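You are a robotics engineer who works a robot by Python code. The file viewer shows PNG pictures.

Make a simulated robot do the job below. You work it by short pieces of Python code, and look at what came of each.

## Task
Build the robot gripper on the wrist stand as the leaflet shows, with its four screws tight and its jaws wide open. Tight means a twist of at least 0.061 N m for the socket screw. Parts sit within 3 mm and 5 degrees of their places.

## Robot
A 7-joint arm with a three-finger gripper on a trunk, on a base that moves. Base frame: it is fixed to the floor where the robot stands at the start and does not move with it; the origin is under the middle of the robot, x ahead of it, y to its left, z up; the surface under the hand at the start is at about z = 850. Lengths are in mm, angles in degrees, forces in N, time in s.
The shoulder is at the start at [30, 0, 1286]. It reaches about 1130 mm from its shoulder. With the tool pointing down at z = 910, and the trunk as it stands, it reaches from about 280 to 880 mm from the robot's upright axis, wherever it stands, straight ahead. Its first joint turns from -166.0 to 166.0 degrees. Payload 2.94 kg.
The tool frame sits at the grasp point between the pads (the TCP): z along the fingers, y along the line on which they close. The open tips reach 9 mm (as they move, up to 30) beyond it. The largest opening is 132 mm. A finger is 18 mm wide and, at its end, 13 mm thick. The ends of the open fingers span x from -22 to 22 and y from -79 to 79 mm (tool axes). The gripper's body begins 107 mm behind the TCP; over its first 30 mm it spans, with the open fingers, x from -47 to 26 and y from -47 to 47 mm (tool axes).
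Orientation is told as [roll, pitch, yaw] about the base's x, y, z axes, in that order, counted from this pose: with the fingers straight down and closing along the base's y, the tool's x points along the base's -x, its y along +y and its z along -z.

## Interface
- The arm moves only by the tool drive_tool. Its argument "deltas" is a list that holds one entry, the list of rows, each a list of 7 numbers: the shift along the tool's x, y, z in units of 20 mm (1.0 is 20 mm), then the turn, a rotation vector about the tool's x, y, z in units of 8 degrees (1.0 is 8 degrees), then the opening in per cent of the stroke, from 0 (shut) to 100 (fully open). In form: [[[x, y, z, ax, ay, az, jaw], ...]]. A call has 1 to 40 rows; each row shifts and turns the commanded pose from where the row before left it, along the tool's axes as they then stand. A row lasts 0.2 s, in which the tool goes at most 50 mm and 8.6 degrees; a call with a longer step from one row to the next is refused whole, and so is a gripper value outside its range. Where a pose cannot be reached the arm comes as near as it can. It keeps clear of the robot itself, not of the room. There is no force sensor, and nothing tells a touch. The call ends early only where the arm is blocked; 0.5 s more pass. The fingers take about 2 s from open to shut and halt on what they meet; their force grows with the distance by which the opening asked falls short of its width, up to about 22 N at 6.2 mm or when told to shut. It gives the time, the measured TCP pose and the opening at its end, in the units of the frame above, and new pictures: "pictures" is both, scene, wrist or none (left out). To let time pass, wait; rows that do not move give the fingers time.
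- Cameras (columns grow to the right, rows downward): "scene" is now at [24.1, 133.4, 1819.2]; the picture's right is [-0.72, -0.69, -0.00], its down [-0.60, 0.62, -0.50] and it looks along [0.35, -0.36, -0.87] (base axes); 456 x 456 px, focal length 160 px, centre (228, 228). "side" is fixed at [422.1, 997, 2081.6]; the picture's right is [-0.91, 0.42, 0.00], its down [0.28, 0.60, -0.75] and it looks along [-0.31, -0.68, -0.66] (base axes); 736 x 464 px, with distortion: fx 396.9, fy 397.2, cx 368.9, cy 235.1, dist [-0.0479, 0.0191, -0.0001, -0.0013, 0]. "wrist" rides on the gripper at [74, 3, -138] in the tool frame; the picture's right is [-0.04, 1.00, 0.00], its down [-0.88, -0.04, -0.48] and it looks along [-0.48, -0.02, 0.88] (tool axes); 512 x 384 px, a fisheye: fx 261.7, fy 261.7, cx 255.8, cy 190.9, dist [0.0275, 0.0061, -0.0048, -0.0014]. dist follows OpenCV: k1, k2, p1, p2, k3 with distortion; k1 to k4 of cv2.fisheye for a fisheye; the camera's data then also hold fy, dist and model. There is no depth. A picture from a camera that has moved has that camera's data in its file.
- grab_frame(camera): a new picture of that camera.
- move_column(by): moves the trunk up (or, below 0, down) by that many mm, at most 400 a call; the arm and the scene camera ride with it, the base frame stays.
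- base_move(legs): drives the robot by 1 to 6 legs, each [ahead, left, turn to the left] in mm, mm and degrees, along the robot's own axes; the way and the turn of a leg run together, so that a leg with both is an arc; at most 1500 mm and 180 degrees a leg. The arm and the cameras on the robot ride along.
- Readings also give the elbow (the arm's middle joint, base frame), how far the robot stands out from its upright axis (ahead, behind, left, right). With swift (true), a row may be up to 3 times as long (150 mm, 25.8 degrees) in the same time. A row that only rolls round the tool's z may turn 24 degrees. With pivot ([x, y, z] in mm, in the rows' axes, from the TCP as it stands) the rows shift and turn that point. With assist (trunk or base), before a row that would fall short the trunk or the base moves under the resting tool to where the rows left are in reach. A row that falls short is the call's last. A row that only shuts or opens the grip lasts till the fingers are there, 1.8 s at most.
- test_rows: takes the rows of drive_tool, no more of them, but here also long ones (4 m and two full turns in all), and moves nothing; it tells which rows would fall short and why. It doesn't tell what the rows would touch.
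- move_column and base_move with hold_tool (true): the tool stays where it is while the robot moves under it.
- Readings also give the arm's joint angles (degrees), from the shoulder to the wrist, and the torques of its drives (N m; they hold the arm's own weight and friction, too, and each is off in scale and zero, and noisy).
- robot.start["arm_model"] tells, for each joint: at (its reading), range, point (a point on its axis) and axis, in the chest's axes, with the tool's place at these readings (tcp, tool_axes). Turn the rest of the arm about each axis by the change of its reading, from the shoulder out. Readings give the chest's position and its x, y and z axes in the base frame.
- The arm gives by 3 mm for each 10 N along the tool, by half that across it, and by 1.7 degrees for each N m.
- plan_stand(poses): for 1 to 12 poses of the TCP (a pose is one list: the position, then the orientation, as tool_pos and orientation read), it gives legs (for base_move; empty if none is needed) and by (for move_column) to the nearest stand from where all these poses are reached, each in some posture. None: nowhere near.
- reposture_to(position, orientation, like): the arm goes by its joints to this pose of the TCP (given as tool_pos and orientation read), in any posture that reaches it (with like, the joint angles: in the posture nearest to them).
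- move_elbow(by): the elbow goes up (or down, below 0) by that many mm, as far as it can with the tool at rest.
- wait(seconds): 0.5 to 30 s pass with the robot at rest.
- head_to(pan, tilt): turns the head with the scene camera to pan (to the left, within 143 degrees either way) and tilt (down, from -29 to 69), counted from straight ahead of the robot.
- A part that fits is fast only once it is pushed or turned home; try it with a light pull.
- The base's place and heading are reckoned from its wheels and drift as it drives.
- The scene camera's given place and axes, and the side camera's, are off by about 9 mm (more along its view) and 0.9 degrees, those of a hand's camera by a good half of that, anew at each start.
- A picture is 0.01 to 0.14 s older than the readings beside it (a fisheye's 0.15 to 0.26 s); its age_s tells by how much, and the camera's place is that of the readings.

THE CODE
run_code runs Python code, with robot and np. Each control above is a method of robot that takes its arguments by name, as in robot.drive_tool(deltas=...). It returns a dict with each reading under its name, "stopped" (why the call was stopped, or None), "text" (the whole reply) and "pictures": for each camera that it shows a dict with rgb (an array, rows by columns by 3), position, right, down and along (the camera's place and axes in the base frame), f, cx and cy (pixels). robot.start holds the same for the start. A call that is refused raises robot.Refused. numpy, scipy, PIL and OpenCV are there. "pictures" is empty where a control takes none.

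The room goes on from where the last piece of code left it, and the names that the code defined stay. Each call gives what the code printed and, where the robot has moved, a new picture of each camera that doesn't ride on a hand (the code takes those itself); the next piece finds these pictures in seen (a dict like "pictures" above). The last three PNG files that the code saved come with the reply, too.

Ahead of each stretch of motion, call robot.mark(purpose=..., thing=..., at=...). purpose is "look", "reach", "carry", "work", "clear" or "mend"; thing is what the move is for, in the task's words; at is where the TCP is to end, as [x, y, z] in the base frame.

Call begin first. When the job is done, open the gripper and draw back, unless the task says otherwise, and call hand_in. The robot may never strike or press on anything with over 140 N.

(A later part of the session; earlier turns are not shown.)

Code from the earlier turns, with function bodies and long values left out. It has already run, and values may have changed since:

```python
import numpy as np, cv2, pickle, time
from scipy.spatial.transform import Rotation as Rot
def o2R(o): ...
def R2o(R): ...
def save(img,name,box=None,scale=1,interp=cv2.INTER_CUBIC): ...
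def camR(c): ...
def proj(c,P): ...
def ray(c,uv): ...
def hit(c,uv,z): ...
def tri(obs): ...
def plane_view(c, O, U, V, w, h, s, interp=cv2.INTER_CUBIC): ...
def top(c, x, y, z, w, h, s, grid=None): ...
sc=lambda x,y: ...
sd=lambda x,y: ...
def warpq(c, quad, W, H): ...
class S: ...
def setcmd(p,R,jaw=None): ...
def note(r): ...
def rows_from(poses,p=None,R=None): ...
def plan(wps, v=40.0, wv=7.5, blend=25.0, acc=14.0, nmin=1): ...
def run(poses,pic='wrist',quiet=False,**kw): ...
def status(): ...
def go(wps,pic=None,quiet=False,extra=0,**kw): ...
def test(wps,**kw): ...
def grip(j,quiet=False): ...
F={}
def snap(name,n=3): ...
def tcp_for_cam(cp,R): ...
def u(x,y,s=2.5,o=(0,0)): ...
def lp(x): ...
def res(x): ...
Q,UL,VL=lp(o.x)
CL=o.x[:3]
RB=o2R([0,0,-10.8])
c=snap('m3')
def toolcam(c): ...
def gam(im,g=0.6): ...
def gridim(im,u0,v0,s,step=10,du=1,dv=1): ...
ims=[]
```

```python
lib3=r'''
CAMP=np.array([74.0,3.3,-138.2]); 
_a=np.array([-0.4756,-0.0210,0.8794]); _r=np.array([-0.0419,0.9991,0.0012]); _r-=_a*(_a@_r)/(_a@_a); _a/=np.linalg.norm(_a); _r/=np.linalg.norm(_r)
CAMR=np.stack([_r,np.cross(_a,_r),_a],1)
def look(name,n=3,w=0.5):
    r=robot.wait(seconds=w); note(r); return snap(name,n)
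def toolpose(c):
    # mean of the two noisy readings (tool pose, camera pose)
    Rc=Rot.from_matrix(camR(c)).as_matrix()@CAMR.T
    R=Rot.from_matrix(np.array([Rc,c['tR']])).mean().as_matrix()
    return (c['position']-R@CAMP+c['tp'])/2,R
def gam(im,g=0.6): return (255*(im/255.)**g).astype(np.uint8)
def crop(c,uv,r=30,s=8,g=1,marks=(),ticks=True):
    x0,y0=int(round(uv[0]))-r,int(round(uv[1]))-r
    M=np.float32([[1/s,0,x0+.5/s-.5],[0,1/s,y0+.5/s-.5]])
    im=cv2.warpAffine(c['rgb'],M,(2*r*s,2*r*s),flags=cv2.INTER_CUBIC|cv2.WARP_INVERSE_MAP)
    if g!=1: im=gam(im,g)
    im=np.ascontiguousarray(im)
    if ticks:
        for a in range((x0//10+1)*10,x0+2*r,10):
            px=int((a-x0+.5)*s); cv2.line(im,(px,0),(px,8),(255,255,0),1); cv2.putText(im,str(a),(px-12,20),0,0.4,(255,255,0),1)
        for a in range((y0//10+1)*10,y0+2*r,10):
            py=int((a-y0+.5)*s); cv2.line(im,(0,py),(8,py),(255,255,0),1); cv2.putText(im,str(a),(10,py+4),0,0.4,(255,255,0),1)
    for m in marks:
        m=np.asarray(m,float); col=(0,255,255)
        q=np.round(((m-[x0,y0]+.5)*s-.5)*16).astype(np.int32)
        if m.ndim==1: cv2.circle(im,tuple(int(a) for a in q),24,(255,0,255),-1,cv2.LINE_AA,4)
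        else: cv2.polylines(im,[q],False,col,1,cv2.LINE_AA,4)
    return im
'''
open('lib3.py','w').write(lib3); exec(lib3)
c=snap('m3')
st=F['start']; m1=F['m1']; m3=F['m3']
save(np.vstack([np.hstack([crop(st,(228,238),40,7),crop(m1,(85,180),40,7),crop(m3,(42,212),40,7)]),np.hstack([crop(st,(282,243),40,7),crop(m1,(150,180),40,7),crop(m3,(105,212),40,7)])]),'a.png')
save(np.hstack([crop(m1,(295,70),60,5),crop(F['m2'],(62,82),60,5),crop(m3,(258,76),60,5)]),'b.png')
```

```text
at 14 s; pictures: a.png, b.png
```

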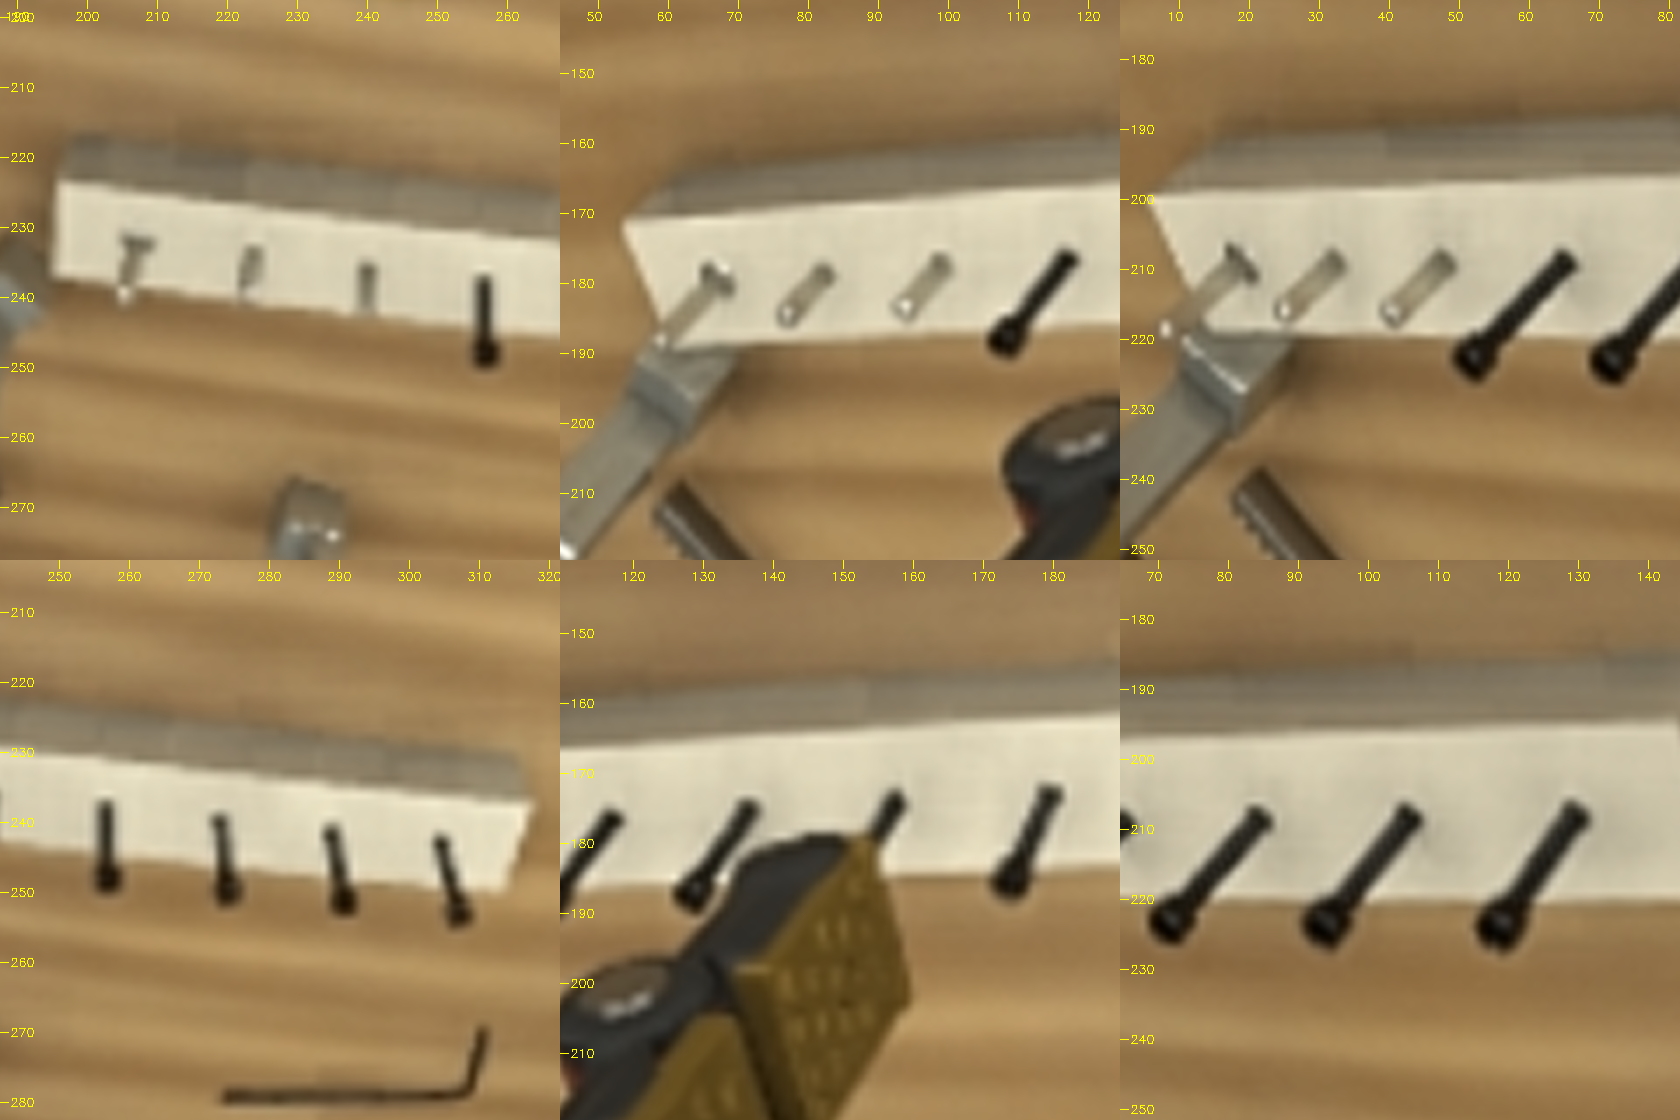

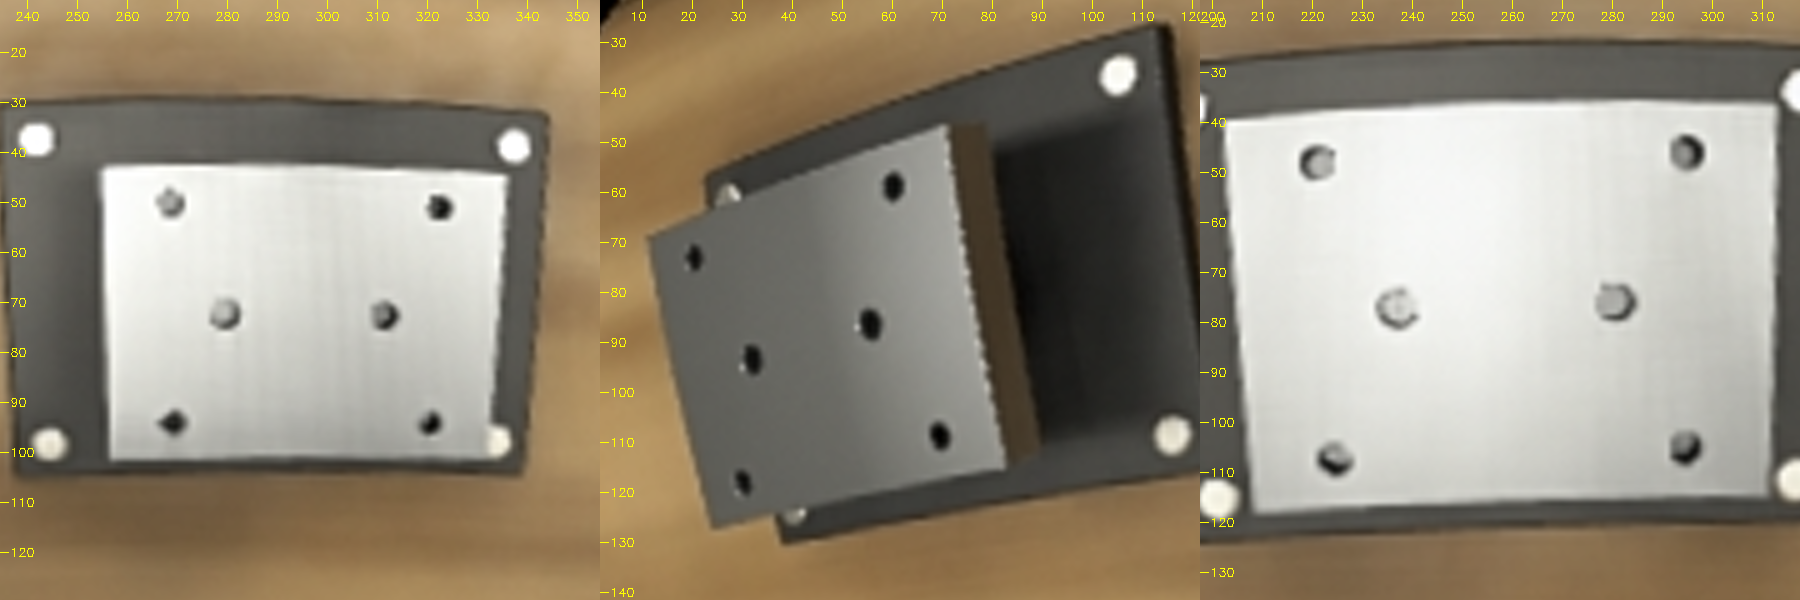

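```python
np.set_printoptions(suppress=True,precision=2,linewidth=160)
def T(*obs):
    P,e=tri([(F[k],uv) for k,uv in obs]); return P,np.array(e).ravel()
print('pin1 top',T(('start',(239.8,241.5)),('m1',(94,183.5)),('m3',(40.8,216))))
print('pin1 foot',T(('start',(240,235.8)),('m1',(98.8,177.5)),('m3',(47.7,209))))
print('pin2 top',T(('start',(222.5,239)),('m1',(77,184.3)),('m3',(25.3,215.8))))
print('axle top',T(('start',(205.3,239.3)),('m1',(59,188)),('m3',(8.2,218.5))))
print('scr1 head',T(('start',(256.9,248)),('m1',(108.3,188)),('m3',(52.2,223))))
print('scr4 head',T(('start',(307.2,253)),('m1',(173.8,185.3)),('m3',(119.3,223.8))))
print('scr4 foot',T(('start',(304.4,242.8)),('m1',(179.7,173)),('m3',(129.5,208))))
for n,a,b,d in [('dowel R',(279.6,72.3),(32,93.3),(237,77.2)),('dowel L',(311.5,72.7),(55.7,86.4),(280.7,76.1)),('s1',(268.7,50.3),(20.5,73),(221,48)),('s2',(322.6,51.2),(60.3,58.8),(295,46)),('s3',(269.3,94.2),(30.2,118),(224.5,107.3)),('s4',(320.7,94.2),(69.6,108.8),(294.6,105))]:
    print(n,T(('m1',a),('m2',b),('m3',d)))
print('bolt',T(('m1',(337.4,38.7)),('m2',(105.2,36.5)),('m3',(318,34))))
```

```text
pin1 top (array([ 489.74, -491.52,  892.44]), array([-0.31,  1.45,  0.25, -0.79,  0.  , -1.27]))
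pin1 foot (array([ 489.33, -492.07,  874.39]), array([-0.35,  1.54,  0.26, -0.83,  0.02, -1.34]))
pin2 top (array([ 482.76, -526.59,  892.26]), array([-0.34,  1.65,  0.23, -0.81,  0.04, -1.45]))
axle top (array([ 475.59, -560.02,  901.58]), array([-0.36,  1.77,  0.23, -0.96,  0.04, -1.36]))
scr1 head (array([ 496.88, -456.96,  906.84]), array([-0.36,  1.69,  0.33, -0.88, -0.02, -1.67]))
scr4 head (array([ 517.48, -353.37,  905.83]), array([-0.38,  1.47,  0.54, -0.91, -0.2 , -1.63]))
scr4 foot (array([ 517.38, -354.01,  872.17]), array([-0.28,  1.33, -0.06, -0.68,  0.35, -1.54]))
dowel R (array([ 406.69, -186.03,  906.02]), array([ 0.49,  0.12,  0.18,  0.76, -0.73, -1.13]))
dowel L (array([ 413.73, -151.1 ,  905.84]), array([ 0.32,  0.19,  0.12,  0.78, -0.44, -1.19]))
s1 (array([ 380.1 , -192.62,  906.56]), array([ 0.55,  0.09,  0.24,  0.78, -0.84, -1.15]))
s2 (array([ 391.55, -134.72,  905.83]), array([ 0.38,  0.19,  0.17,  0.87, -0.5 , -1.29]))
s3 (array([ 428.91, -202.37,  906.05]), array([ 0.42,  0.  ,  0.12,  0.67, -0.62, -0.83]))
s4 (array([ 440.38, -144.33,  905.36]), array([ 0.14,  0.06,  0.03,  0.61, -0.17, -0.79]))
bolt (array([ 382.4 , -103.38,  863.55]), array([ 0.12,  0.15,  0.13,  1.18, -0.04, -1.49]))
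at 14 s; pictures: none, as the robot has not moved
```

```python
RB=o2R([0,0,-11.3])
robot.mark(purpose='reach',thing='dowel pin',at=[496,-493,908])
pin1=np.array([489.5,-492,893.])
pg=pin1-RB@np.array([6.5,0,0]); pg[2]=962
go([(pg,RB,17)],v=35)
c=look('p1a'); status(); save(c['rgb'],'a.png',None,2.5); save(crop(c,(256,160),60,8),'b.png')
```

```text
t 17.1 pos [495.3, -493.0, 963.4] ori [-0.1, 0.1, -11.1] w 21.7 err [-0.6  0.3  1.4] [-0.08  0.12  0.2 ] 
  q [46.7, 32.4, 40.9, 60.8, 0.0, 45.6, -35.6] tq [-0.44, -35.84, -23.05, -12.74, -0.18, -0.03, 0.12] chest z 1278.9
t 17.6 pos [495.7, -493.2, 963.2] ori [-0.2, 0.0, -11.0] w 21.7 err [-0.2  0.1  1.2] [-0.2   0.04  0.3 ] 
  q [46.7, 32.4, 40.9, 60.8, -0.1, 45.5, -35.5] tq [-0.4, -34.74, -23.59, -11.87, -0.08, 0.02, -0.08] chest z 1278.9
at 18 s; pictures: scene, side, a.png, b.png
```

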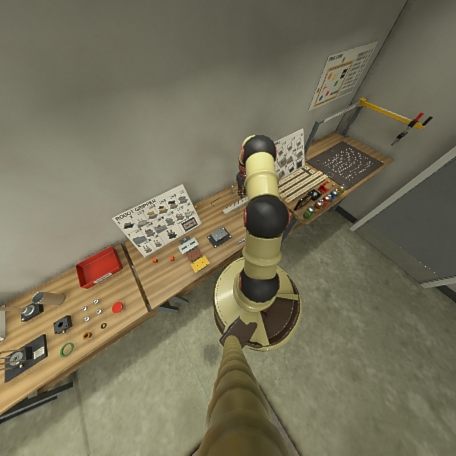

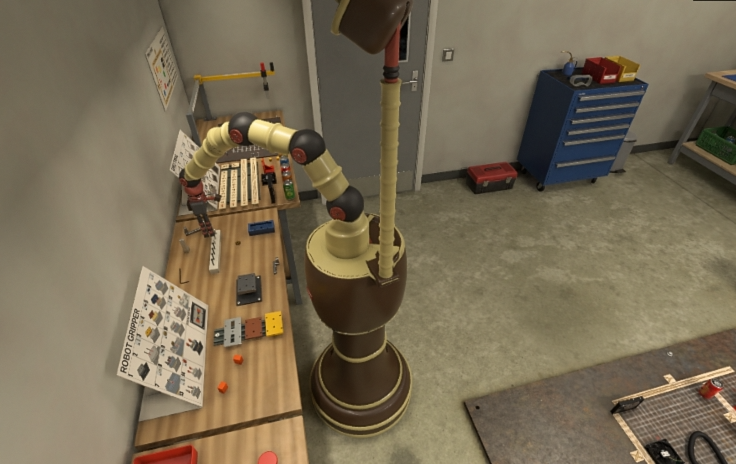

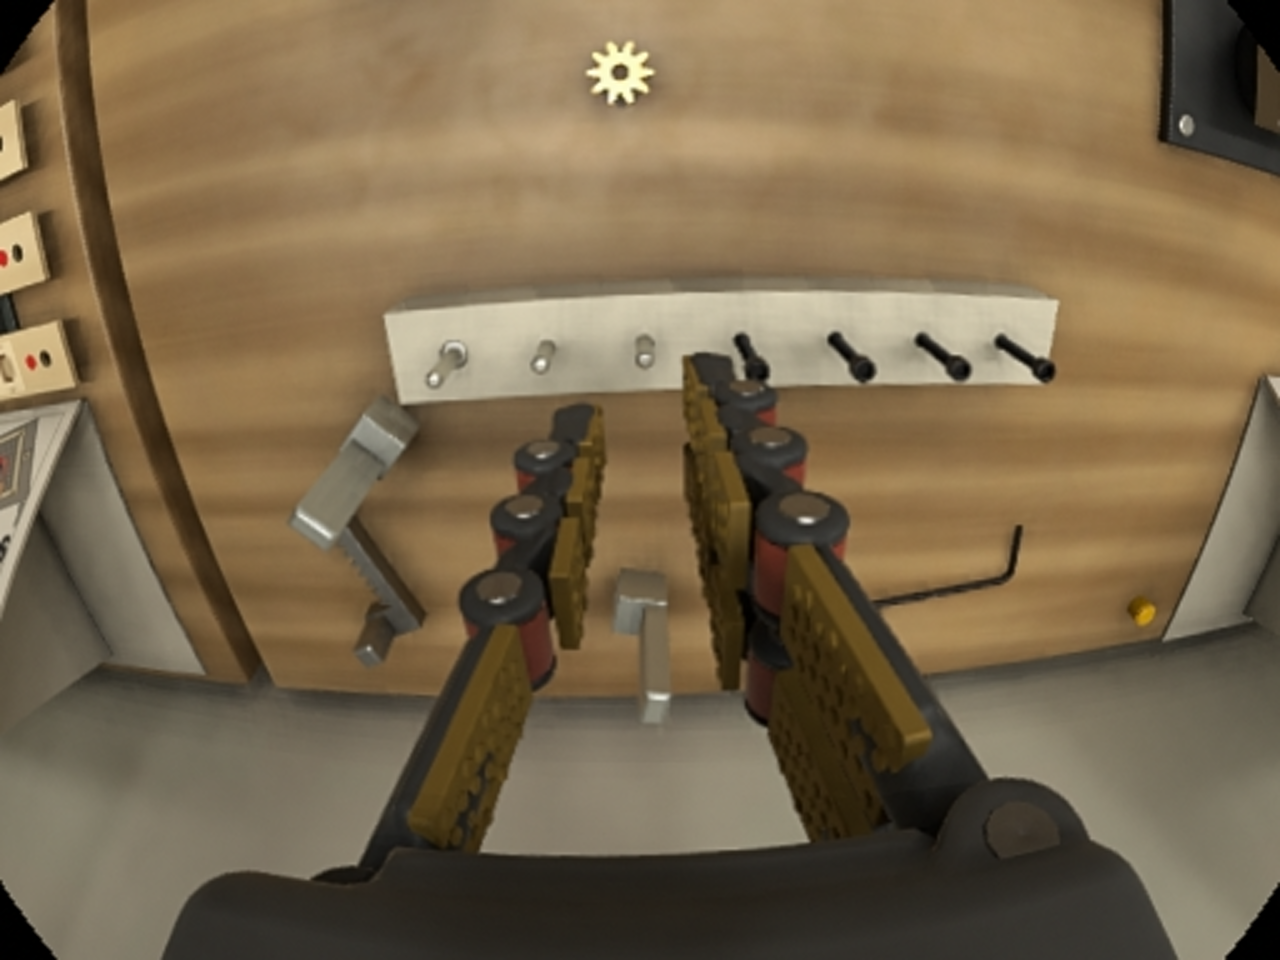

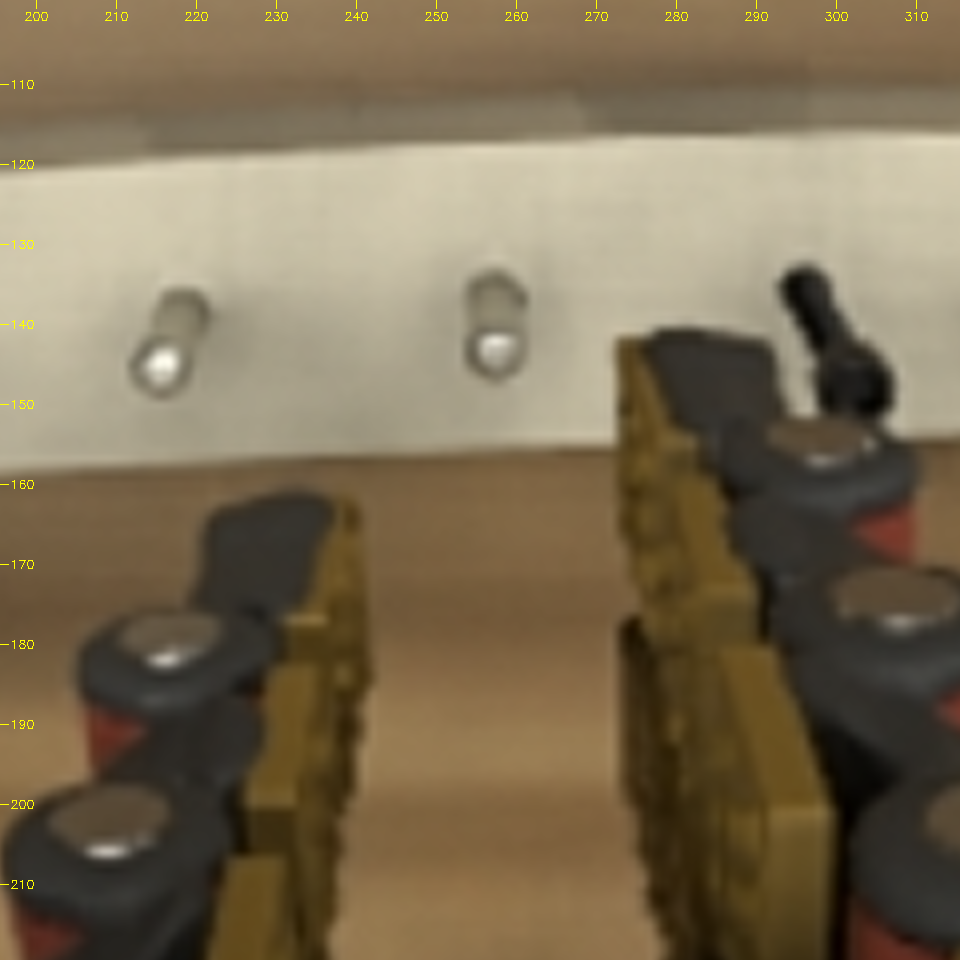

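```python
def blob(c,uv,r,mode='dark',it=3):
    im=c['rgb'].astype(float); uv=np.array(uv,float)
    for _ in range(it):
        x0,y0=int(round(uv[0])),int(round(uv[1])); R_=int(np.ceil(r+2))
        if x0-R_<0 or y0-R_<0 or x0+R_>=512 or y0+R_>=384: return None
        w=im[y0-R_:y0+R_+1,x0-R_:x0+R_+1]; yy,xx=np.mgrid[y0-R_:y0+R_+1,x0-R_:x0+R_+1]
        d=np.hypot(xx-uv[0],yy-uv[1]); bg=np.median(w[(d>r)&(d<r+1.6)],0)
        if mode=='dark': v=(bg-w).mean(-1)
        elif mode=='bright': v=(w-bg).mean(-1)
        else: v=np.linalg.norm(w-bg,axis=-1)
        v=v*(d<=r); m=np.percentile(v[d<=r],95); v=np.clip((v/m-0.2)/0.5,0,1)
        uv=np.array([(v*xx).sum(),(v*yy).sum()])/v.sum()
    return uv
O={}  # name -> {frame: uv}
def add(name,fr,xy,r=None,mode='dark',s=2.5):
    uv=u(*xy,s) if s else xy
    if r: uv=blob(F[fr],uv,r,mode)
    if uv is not None: O.setdefault(name,{})[fr]=np.array(uv)
# stand
for n,a,b,d in [('dR',(279.6,72.3),(32,93.3),(237.2,77.2)),('dL',(311.5,72.7),(55.7,86.4),(280.7,76.1)),('s1',(268.7,50.3),(20.5,73),(221.2,48)),('s2',(322.6,51.2),(60.3,58.8),(295,46)),('s3',(269.3,94.2),(30.2,118),(224.5,107.3)),('s4',(320.7,94.2),(69.6,108.8),(294.6,105))]:
    add(n,'m1',a,s=0); add(n,'m2',b,4,s=0); add(n,'m3',d,s=0)
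add('b2','m1',(337.4,38.7),4.5,'bright',0); add('b2','m2',(105.2,36.5),5,'bright',0); add('b2','m3',(318,34),5.5,'bright',0)
add('b1','m1',(605,95),4.5,'bright'); add('b1','m3',(486,95),5.5,'bright')
add('b3','m1',(612,247),4.5,'bright'); add('b3','m3',(502,290),5.2,'bright'); add('b3','p1a',(1187,124),5.2,'bright')
add('b4','m2',(291,272),5,'bright'); add('b4','m3',(792,280),5.2,'bright')
# brown, cover, yellow
for n,a,b,d in [('br1',(1047,169),(553,106),(1064,175)),('br2',(1096,178),(649,102),(1124,186)),('br3',(1024,210),(526,173),(1036,229)),('br4',(1035,122),(517,45),(1046,114)),('cv1',(1018,252),(530,236),(1029,283)),('cv2',(1097,260),(684,229),(1127,292)),('cv3',(1002,332),(541,355),(1012,387)),('cv4',(1079,336),(685,350),(1106,389)),('cv0',(1050,296),(610,293),(1072,339))]:
    add(n,'m1',a,3); add(n,'m2',b,4.2 if n in('br1','br2','cv0') else 3.6); add(n,'m3',d,3.2)
add('cv3','l2',(139,25),4)
for n,a,d in [('y1',(1065,38),None),('y2',(1116,52),(1140,27)),('y3',(1044,79),(1054,59))]:
    add(n,'m1',a,3)
    if d: add(n,'m3',d,3.2)
add('wash','m1',(1029,375),5.5,'bright'); add('wash','m2',(616,414),8,'bright'); add('wash','m3',(1044,440),6.5,'bright'); add('wash','l2',(224,66),8.5,'bright')
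add('cap','start',(686,582),4.5,'col',2); add('cap','m1',(715,614),6,'col'); add('cap','m3',(662,727),7,'col'); add('cap','p1a',(1142,611),7,'col')
add('gear','p1a',(620,72),4,'dark'); add('gear','start',(490,382),2.2,'dark',2)
for n,a,b,d,e in [('pin1',(239.8,241.5),(94,183.5),(40.8,216),(257.5,143.3)),('pin2',(222.5,239),(77,184.3),(25.3,215.8),(215.8,145.2)),('axle',(205.3,239.3),(59,188),(8.2,218.5),u(434,379)),('sc1',(256.9,248),(108.3,188),(52.2,223),(302.6,147)),('sc4',(307.2,253),(173.8,185.3),(119.3,223.8),u(1044,369))]:
    add(n,'start',a,s=0);add(n,'m1',b,s=0);add(n,'m3',d,s=0);add(n,'p1a',e,s=0)
def corner(c,uv,w=3):
    g=cv2.cvtColor(c['rgb'],cv2.COLOR_RGB2GRAY).astype(np.float32)
    return cv2.cornerSubPix(g,np.float32([[uv]]),(w,w),(-1,-1),(3,30,0.01))[0,0].astype(float)
def addc(n,fr,xy,s=2.5): O.setdefault(n,{})[fr]=corner(F[fr],u(*xy,s) if s else xy)
addc('k1','start',(195.8,223.3),0); addc('k1','m1',(53.3,171),0); addc('k1','m3',(5.5,199.5),0); addc('k1','p1a',(385,313))
addc('k2','start',(318,237),0); addc('k2','m1',(487,403)); addc('k2','m3',(362,486)); addc('k2','p1a',(1058,299))
addc('k3','start',(313.7,250),0); addc('k3','m1',(495,458)); addc('k3','m3',(377,550)); addc('k3','l1',(80,176))
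def sheet(items,r=9,s=6,cols=14):
    ims=[]
    for lab,c,uv,*mk in items:
        im=crop(c,uv,r,s,marks=[uv]+list(mk),ticks=False); cv2.putText(im,lab,(2,10),0,0.35,(0,255,0),1); ims.append(im)
    while len(ims)%cols: ims.append(np.zeros_like(ims[0]))
    return np.vstack([np.hstack(ims[i:i+cols]) for i in range(0,len(ims),cols)])
save(sheet([(n+' '+f,F[f],uv) for n in O for f,uv in O[n].items()]),'a.png')
```

```text
at 18 s; pictures: a.png
```

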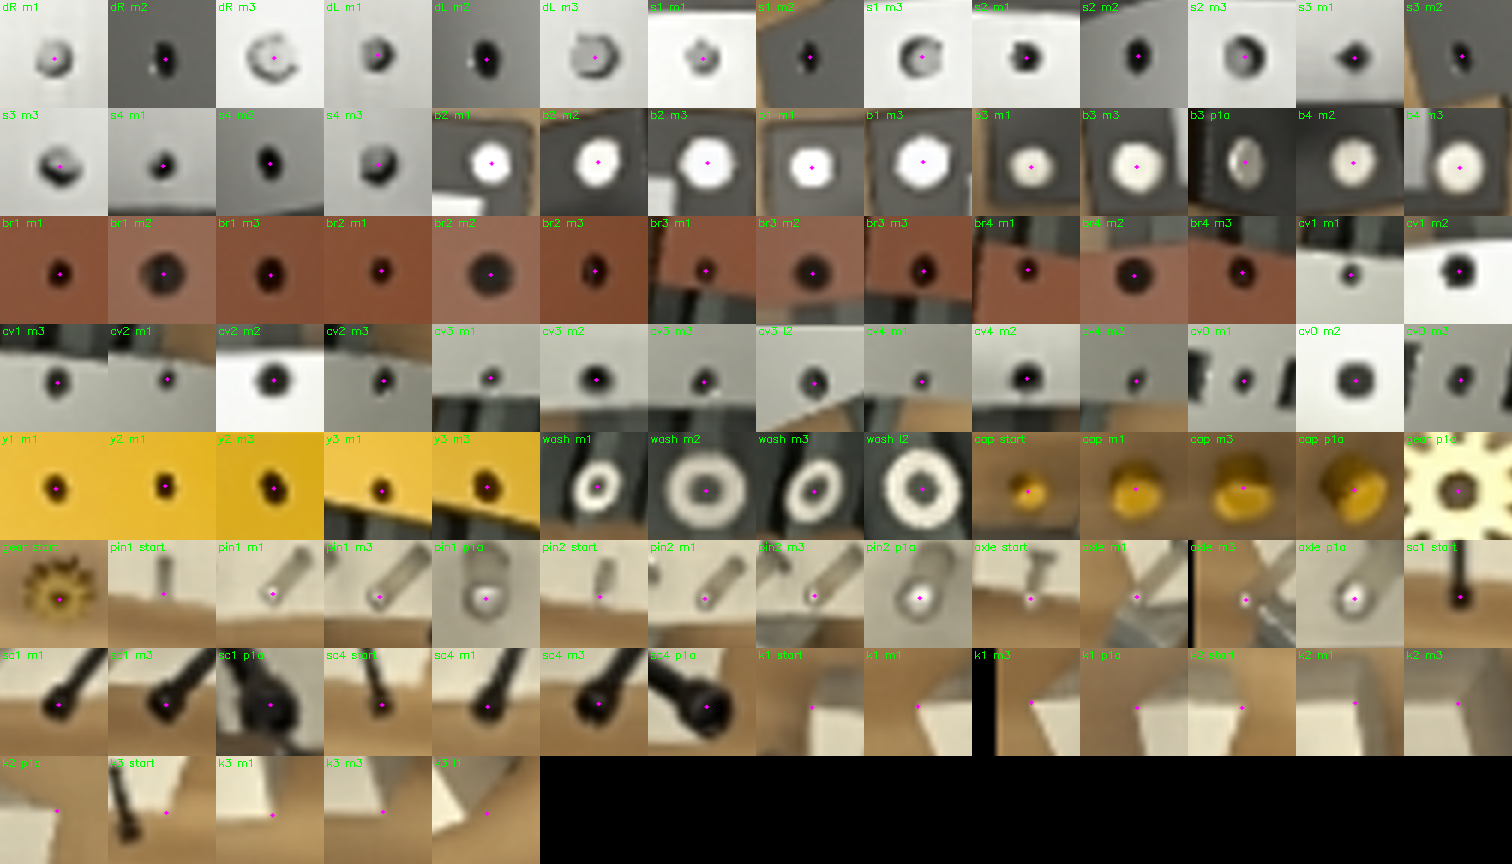

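```python
del O['k3']['l1']
def gray(im): return cv2.cvtColor(im,cv2.COLOR_RGB2GRAY).astype(np.float32)
def match_plane(ca,cb,P,U,V,size=24,s=2.,search=7):
    A=gray(plane_view(ca,P,U,V,size,size,s)); B=gray(plane_view(cb,P,U,V,size+2*search,size+2*search,s))
    A=cv2.GaussianBlur(A,(0,0),1.2); B=cv2.GaussianBlur(B,(0,0),1.2)
    if A.std()<8: return None
    m=cv2.matchTemplate(B,A,cv2.TM_CCOEFF_NORMED); _,mx,_,(x,y)=cv2.minMaxLoc(m)
    if mx<0.93 or not(0<x<m.shape[1]-1 and 0<y<m.shape[0]-1): return None
    gx=(m[y,x+1]-m[y,x-1])/2; gy=(m[y+1,x]-m[y-1,x])/2
    H=np.array([[m[y,x+1]-2*m[y,x]+m[y,x-1],(m[y+1,x+1]-m[y+1,x-1]-m[y-1,x+1]+m[y-1,x-1])/4],[0,m[y+1,x]-2*m[y,x]+m[y-1,x]]]); H[1,0]=H[0,1]
    if np.linalg.eigvalsh(-H).min()<0.008: return None
    d=(np.array([x,y])-np.linalg.solve(H,[gx,gy]))/s-search
    return proj(cb,P+d[0]*np.array(U)+d[1]*np.array(V))
cnt={}
for a in np.arange(-195,200,26):
    for b in np.arange(-135,140,27):
        P=CL+a*UL+b*VL; ref='l1' if a>0 else 'l2'; uv=proj(F[ref],P); ob={}
        for f in('l1','l2','m1','m2','m3'):
            if f==ref: continue
            q=match_plane(F[ref],F[f],P,UL,-VL)
            if q is not None and 12<q[0]<500 and 12<q[1]<372: ob[f]=q; cnt[f]=cnt.get(f,0)+1
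        if ob: ob[ref]=uv; O['L%d_%d'%(a,b)]=ob
print(cnt,len(O))
lib4=r'''
from scipy.optimize import least_squares
from scipy.sparse import lil_matrix
HE=np.zeros(6)
def mkcam(c,tp,tR,he=None):
    he=HE if he is None else he
    d=dict(c); Rc=tR@Rot.from_rotvec(np.radians(he[3:])).as_matrix()@CAMR
    d['position']=tp+tR@(CAMP+he[:3]); d['right'],d['down'],d['along']=Rc.T; d['P']=tp; d['R']=tR; return d
def cam(name,dx=None):
    c=F[name]; tp,tR=toolpose(c)
    if dx is None: dx=c.get('dx',np.zeros(6))
    return mkcam(c,tp+dx[:3],Rot.from_rotvec(np.radians(dx[3:])).as_matrix()@tR)
def tcam(name): return mkcam(F[name],np.zeros(3),np.eye(3))
LAG={'m1':(1.5,.12),'m2':(1.5,.3),'l1':(2,.4),'l2':(1.5,.15)}
def bundle(O,extra=None,nx=0,x0e=None,sig=0.25,verbose=True):
    global HE
    pts=[n for n in O if len(O[n])>1]; frs=sorted({f for n in pts for f in O[n]})
    TP={f:toolpose(F[f]) for f in frs}
    cams={f:cam(f) for f in frs}
    P0_=np.array([tri([(cams[f],uv) for f,uv in O[n].items()])[0] for n in pts])
    idx={f:([i for i,n in enumerate(pts) if f in O[n]]) for f in frs}; obs={f:np.array([O[pts[i]][f] for i in idx[f]]) for f in frs}
    nf=len(frs); o1=6+nx; o2=o1+6*nf
    def fun(x):
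        r=[x[:3]/4,x[3:6]/0.5]; P=x[o2:].reshape(-1,3)
        for k,f in enumerate(frs):
            dx=x[o1+6*k:o1+6*k+6]; sp,sr=LAG.get(f,(0.35,0.05))
            c=mkcam(F[f],TP[f][0]+dx[:3],Rot.from_rotvec(np.radians(dx[3:])).as_matrix()@TP[f][1],x[:6])
            e=(proj(c,P[idx[f]])-obs[f]).ravel()/sig
            r+=[dx[:3]/sp,dx[3:]/sr,np.sign(e)*np.sqrt(2*4*(np.sqrt(1+e*e/4)-1))]
        if extra: r.append(extra(x[:6],x[6:o1]))
        return np.concatenate(r)
    x=np.r_[HE,np.zeros(nx) if x0e is None else x0e,np.concatenate([F[f].get('dx',np.zeros(6)) for f in frs]),P0_.ravel()]
    for it in range(12):
        r0=fun(x); J=np.zeros((len(r0),len(x)))
        for j in range(o1): d=np.zeros(len(x)); d[j]=1e-4; J[:,j]=(fun(x+d)-r0)/1e-4
        rowf=np.full(len(r0),-1); rowp=np.full(len(r0),-1); a=6
        for k,f in enumerate(frs):
            n=2*len(idx[f]); rowf[a:a+6+n]=k; rowp[a+6:a+6+n]=np.repeat(idx[f],2); a+=6+n
        for j in range(6):
            d=np.zeros(len(x)); d[o1+j:o2:6]=1e-4; g=(fun(x+d)-r0)/1e-4; m=np.where(rowf>=0)[0]; J[m,o1+6*rowf[m]+j]=g[m]
        for j in range(3):
            d=np.zeros(len(x)); d[o2+j::3]=1e-4; g=(fun(x+d)-r0)/1e-4; m=np.where(rowp>=0)[0]; J[m,o2+3*rowp[m]+j]=g[m]
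        H=J.T@J; st_=np.linalg.solve(H+1e-6*np.eye(len(x)),-J.T@r0); t=1
        while (fun(x+t*st_)**2).sum()>(r0**2).sum() and t>0.01: t/=2
        x=x+t*st_
        if np.abs(t*st_).max()<2e-3: break
    C=np.linalg.inv(H+1e-6*np.eye(len(x))); HE=x[:6].copy()
    for k,f in enumerate(frs): F[f]['dx']=x[o1+6*k:o1+6*k+6].copy()
    W={n:x[o2+3*i:o2+3*i+3].copy() for i,n in enumerate(pts)}
    if verbose:
        print('HE',HE,'sd',np.sqrt(np.diag(C))[:6],'extra',x[6:o1])
        for f in frs:
            e=proj(cam(f),np.array([W[pts[i]] for i in idx[f]]))-obs[f]; en=np.linalg.norm(e,axis=1)
            print(f,len(idx[f]),F[f]['dx'],'rms %.2f'%np.sqrt((e**2).mean()),[(pts[idx[f][i]],round(en[i],1)) for i in np.where(en>0.9)[0]])
    return W,x[6:o1]
'''
open('lib4.py','w').write(lib4); exec(lib4)
W,_=bundle(O)
for n in W:
    if n[0]!='L': print(n,W[n])
```

```text
{'l1': 30, 'm2': 27, 'm1': 32, 'm3': 26, 'l2': 37} 116
HE [ 2.13 -2.96 -1.55 -0.41 -0.55  0.18] sd [1.94 3.43 2.4  0.09 0.12 0.08] extra []
l1 72 [ 0.76 -0.39 -0.04  0.01  0.14 -0.08] rms 0.09 [('L-39_0', np.float64(0.9))]
l2 80 [-1.32 -0.94 -0.09 -0.03 -0.02 -0.08] rms 0.04 []
m1 62 [-0.05  0.23 -0.53  0.06  0.05  0.  ] rms 0.08 []
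m2 45 [ 1.34  2.06  1.38 -0.12 -0.61  0.06] rms 0.05 []
m3 57 [ 0.01  0.01 -0.24  0.01 -0.    0.04] rms 0.07 []
p1a 10 [-0.13  0.02  0.11  0.03  0.01 -0.05] rms 0.12 []
start 10 [ 0.11 -0.08  0.1  -0.03 -0.01  0.01] rms 0.14 []
dR [ 407.2  -187.27  903.74]
dL [ 414.34 -152.    904.13]
s1 [ 380.2  -193.87  903.93]
s2 [ 391.96 -135.31  903.9 ]
s3 [ 429.53 -204.    904.07]
s4 [ 441.27 -145.27  904.07]
b2 [ 383.34 -103.19  861.56]
b1 [ 359.94 -220.58  861.42]
b3 [ 438.38 -236.62  859.96]
b4 [ 461.54 -118.85  861.54]
br1 [431.68  11.17 868.  ]
br2 [438.73  46.37 867.95]
br3 [454.08  -5.5  868.07]
br4 [404.66   4.38 867.98]
cv1 [477.92 -10.31 869.07]
cv2 [489.52  48.3  869.14]
cv3 [527.22 -20.32 869.04]
cv4 [539.12  38.39 868.86]
cv0 [508.56  13.99 869.11]
y2 [365.52  60.83 872.15]
y3 [380.93   9.42 871.53]
wash [562.26   3.26 865.63]
cap [ 719.94 -228.    858.32]
gear [ 393.92 -477.19  861.4 ]
pin1 [ 489.38 -491.94  895.18]
pin2 [ 482.36 -526.47  895.  ]
axle [ 475.46 -560.82  903.35]
sc1 [ 495.85 -457.16  910.28]
sc4 [ 516.79 -354.23  910.05]
k1 [ 453.33 -581.71  877.08]
k2 [ 504.41 -326.32  877.06]
k3 [ 538.63 -332.88  877.9 ]
at 18 s; pictures: none, as the robot has not moved
```

```python
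save(np.vstack([np.hstack([crop(F['m1'],(148,200),30,9,0.7),crop(F['m1'],(372,172),30,9,0.7),crop(F['m1'],(368,210),30,9,0.7)]),
 np.hstack([crop(F['l1'],(148,200),30,9,0.7),crop(F['l1'],(372,172),30,9,0.7),crop(F['l1'],(368,210),30,9,0.7)])]),'a.png')
save(np.vstack([np.hstack([crop(F['m2'],(192,185),30,9,0.7),crop(F['m2'],(325,162),30,9,0.7),crop(F['m2'],(322,198),30,9,0.7)]),
 np.hstack([crop(F['p1a'],(236,180),30,9,0.7),crop(F['p1a'],(280,162),30,9,0.7),crop(F['m3'],(256,165),30,9,0.7)])]),'b.png')
```

```text
at 18 s; pictures: a.png, b.png
```

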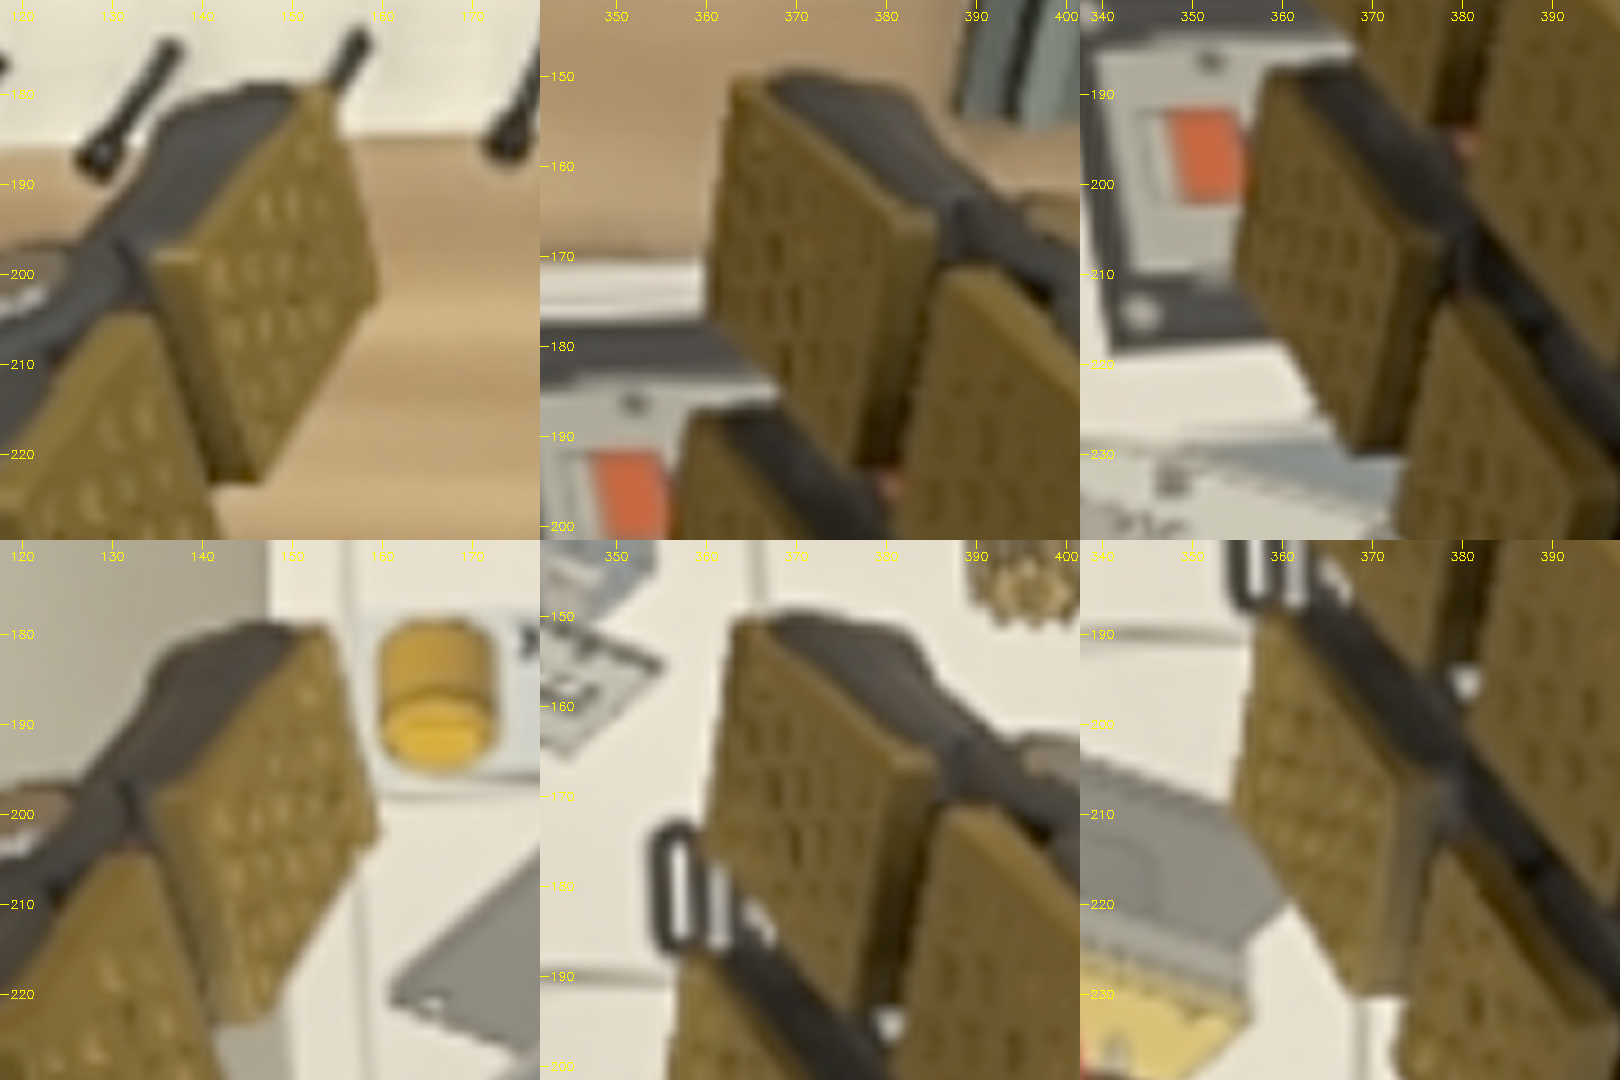

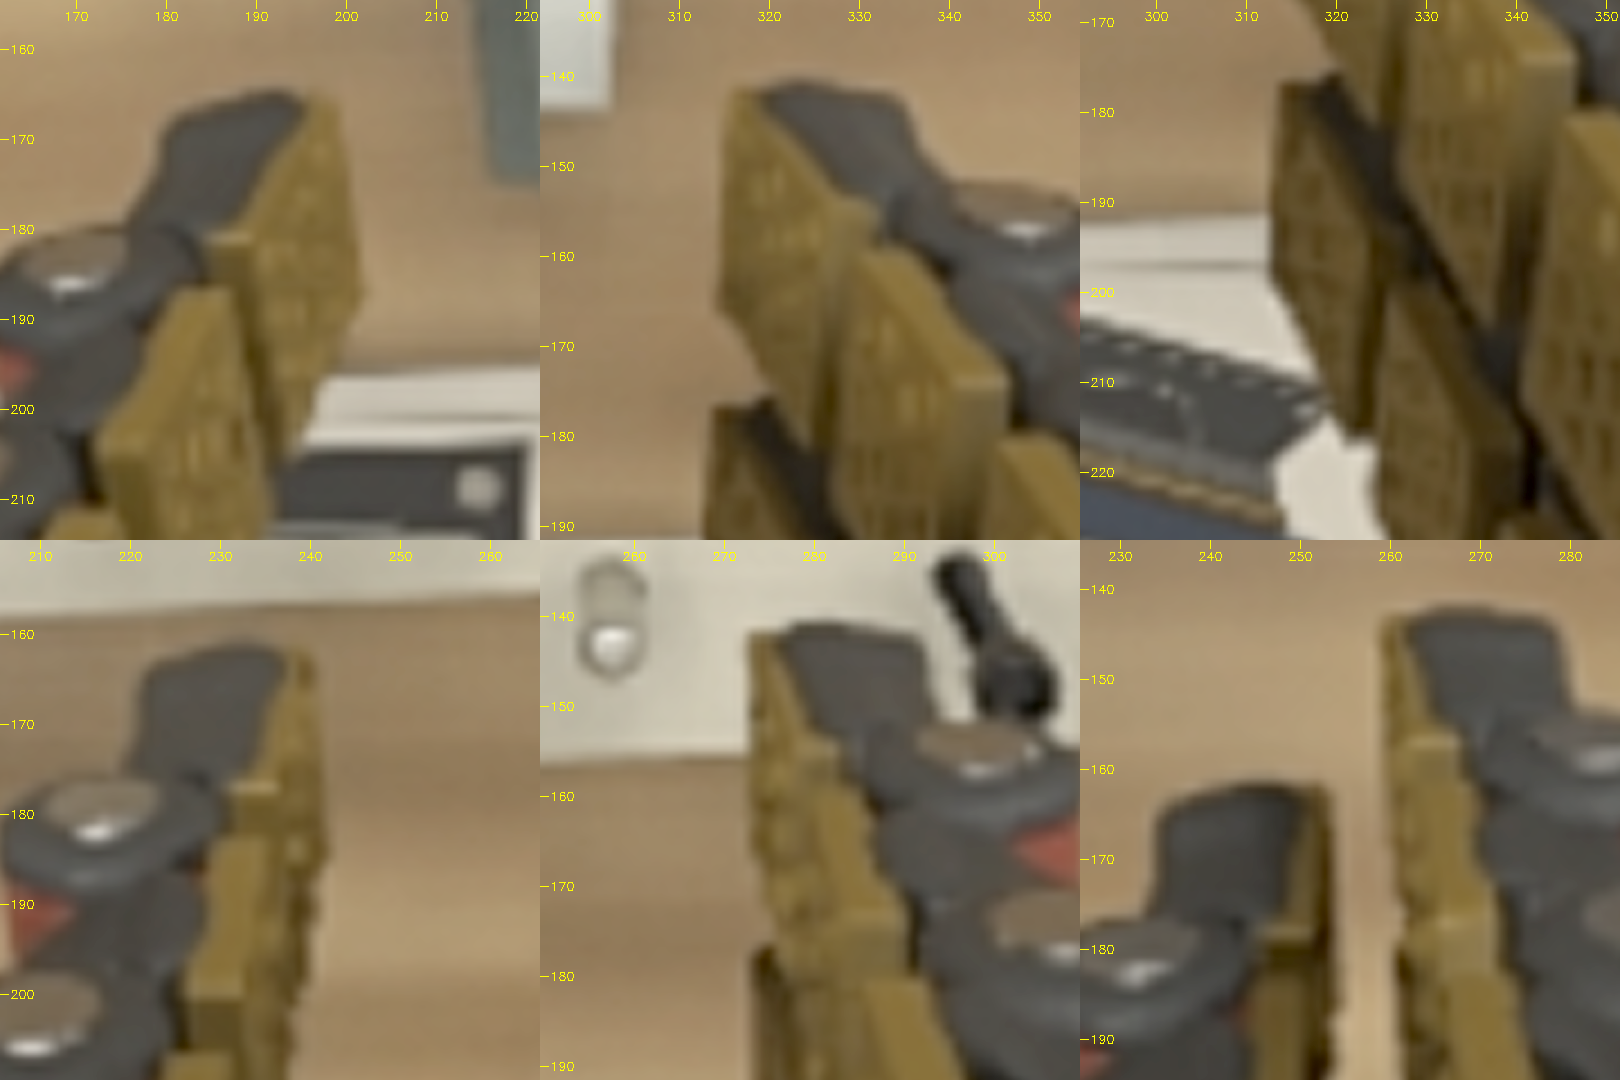

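```python
FC=[(132.1,[(154.2,178.8),(160,202.5),(363,150.2),(359.7,176),(357.6,187.2),(354.2,210.3)]),
(78.7,[(198.8,165),(202.2,187.3),(315.4,141.3),(314,165.7),(313.6,176.6),(312.5,198.3)]),
(21.7,[(240.3,161.6),(242.2,184.5),(272.8,141.8),(273,166),(272.9,176.8)]),
(4.0,[(253,161.5),None,(258.9,143.2)])]
def fing(he,e,show=False):
    c=mkcam(F['m3'],np.zeros(3),np.eye(3),he); hw,off,dw=e[4:7]; r=[]
    for k,(w,L) in enumerate(FC):
        h=(w+dw)/2; zt=e[k]; zf=e[k]+e[7+k]
        Pn=[[hw,-h,zt],[-hw,-h,zt],[off+hw,h,zf],[off-hw,h,zf],[-off+hw,h,zf],[-off-hw,h,zf]]
        for p,q in zip(Pn,L):
            if q: r+=list((proj(c,p)-q)/0.4)
    if show: print(np.array(r).reshape(-1,2).T*0.4)
    return np.r_[r,(e[0]-8)/2,dw/1.0,(hw-9)/.5,(off-13)/.3,e[7:]/1.0]
W,fe=bundle(O,fing,11,np.r_[8,22,28,28,9,13,0,0,0,0,0]); fing(HE,fe,True)
print({n:W[n] for n in('dR','dL','pin1','pin2','k1','b2','cap','gear')})
```

```text
HE [ 2.81 -1.85  0.33 -0.44 -0.56  0.23] sd [0.34 0.27 1.54 0.09 0.1  0.06] extra [ 6.99 25.41 27.3  26.01  8.88 13.06  0.56  0.18  0.2   0.38 -0.26]
l1 72 [ 0.02 -0.29  0.16 -0.    0.15 -0.1 ] rms 0.09 [('L-39_0', np.float64(0.9))]
l2 80 [-1.66 -0.82  0.28 -0.04 -0.02 -0.09] rms 0.04 []
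m1 62 [-0.13  0.21 -0.46  0.05  0.05  0.01] rms 0.08 []
m2 45 [ 1.65  2.1   1.53 -0.12 -0.61  0.06] rms 0.05 []
m3 57 [ 0.14 -0.   -0.22  0.01 -0.    0.05] rms 0.07 []
p1a 10 [-0.24 -0.05  0.05  0.02  0.01 -0.05] rms 0.12 []
start 10 [ 0.11 -0.02  0.09 -0.02 -0.01  0.02] rms 0.15 []
[[-0.17 -0.13 -0.04 -0.15  0.25 -0.05  0.08  0.21 -0.03  0.17 -0.05 -0.38 -0.03 -0.13 -0.33 -0.02  0.28  0.22  0.28]
 [-0.06 -0.22  0.13  0.09  0.24 -0.35 -0.22  0.25  0.05  0.08  0.04  0.01 -0.13  0.01 -0.17  0.09  0.16  0.07 -0.1 ]]
{'dR': array([ 406.93, -185.94,  901.77]), 'dL': array([ 414.1 , -150.67,  902.19]), 'pin1': array([ 488.89, -490.75,  893.13]), 'pin2': array([ 481.84, -525.3 ,  892.91]), 'k1': array([ 452.76, -580.55,  874.92]), 'b2': array([ 383.14, -101.78,  859.61]), 'cap': array([ 719.69, -226.9 ,  856.5 ]), 'gear': array([ 393.39, -475.89,  859.33])}
at 18 s; pictures: none, as the robot has not moved
```

```python
lib5=r'''
def ztip(w): return -31.5+np.sqrt(3600-(w/2-20)**2)
def circ(C,r,n=48,a0=0,a1=360,R=None):
    a=np.radians(np.linspace(a0,a1,n)); X=np.stack([np.cos(a),np.sin(a),0*a],1)*r
    return np.asarray(C,float)+(X if R is None else X@R.T)
def pose(name):
    c=cam(name); return c['P'],c['R']
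def perr(name):
    p,R=pose(name); c=F[name]
    return p-c['cp'],Rot.from_matrix(R@c['cR'].T).as_rotvec(degrees=True)
def rv(v): return Rot.from_rotvec(np.radians(v)).as_matrix()
def intool(name,P):
    p,R=pose(name); return (np.asarray(P)-p)@R
'''
open('lib5.py','w').write(lib5); exec(lib5)
print(perr('p1a'),perr('m3'),perr('m1'))
pin1=W['pin1'].copy()
pg=pin1-RB@np.array([6.5,0,0]); pg[2]=906.5
ep,er=perr('p1a')
go([(pg-ep,rv(-er)@RB,10)],v=20,acc=8,extra=1)
c=look('p1b'); print(perr('p1b'),pose('p1b')[0],intool('p1b',pin1))
c=cam('p1b')
save(crop(c,(256,165),40,12,0.8,[proj(c,circ(pin1,3)),proj(c,circ([*pin1[:2],875],3))]),'a.png'); save(c['rgb'],'b.png',None,2)
```

```text
(array([-0.35,  0.27,  1.51]), array([-0.11,  0.03,  0.16])) (array([-0.77,  0.32,  2.16]), array([ 0.25, -0.2 ,  0.17])) (array([0.07, 1.36, 0.45]), array([ 0.23, -0.15, -0.05]))
t 19.2 pos [495.2, -492.8, 907.3] ori [-0.1, 0.1, -11.0] w 13.2 err [-0.4 -0.5  2.3] [-0.19  0.15  0.46] 
  q [46.6, 37.5, 41.8, 58.7, -0.1, 41.8, -35.4] tq [-0.19, -36.03, -22.76, -11.07, -0.01, -0.12, 0.04] chest z 1278.9
(array([0.17, 0.28, 2.21]), array([-0.1 ,  0.26, -0.17])) [ 495.78 -492.02  907.2 ] [ 6.95 -0.14 14.1 ]
at 20 s; pictures: scene, side, a.png, b.png
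```

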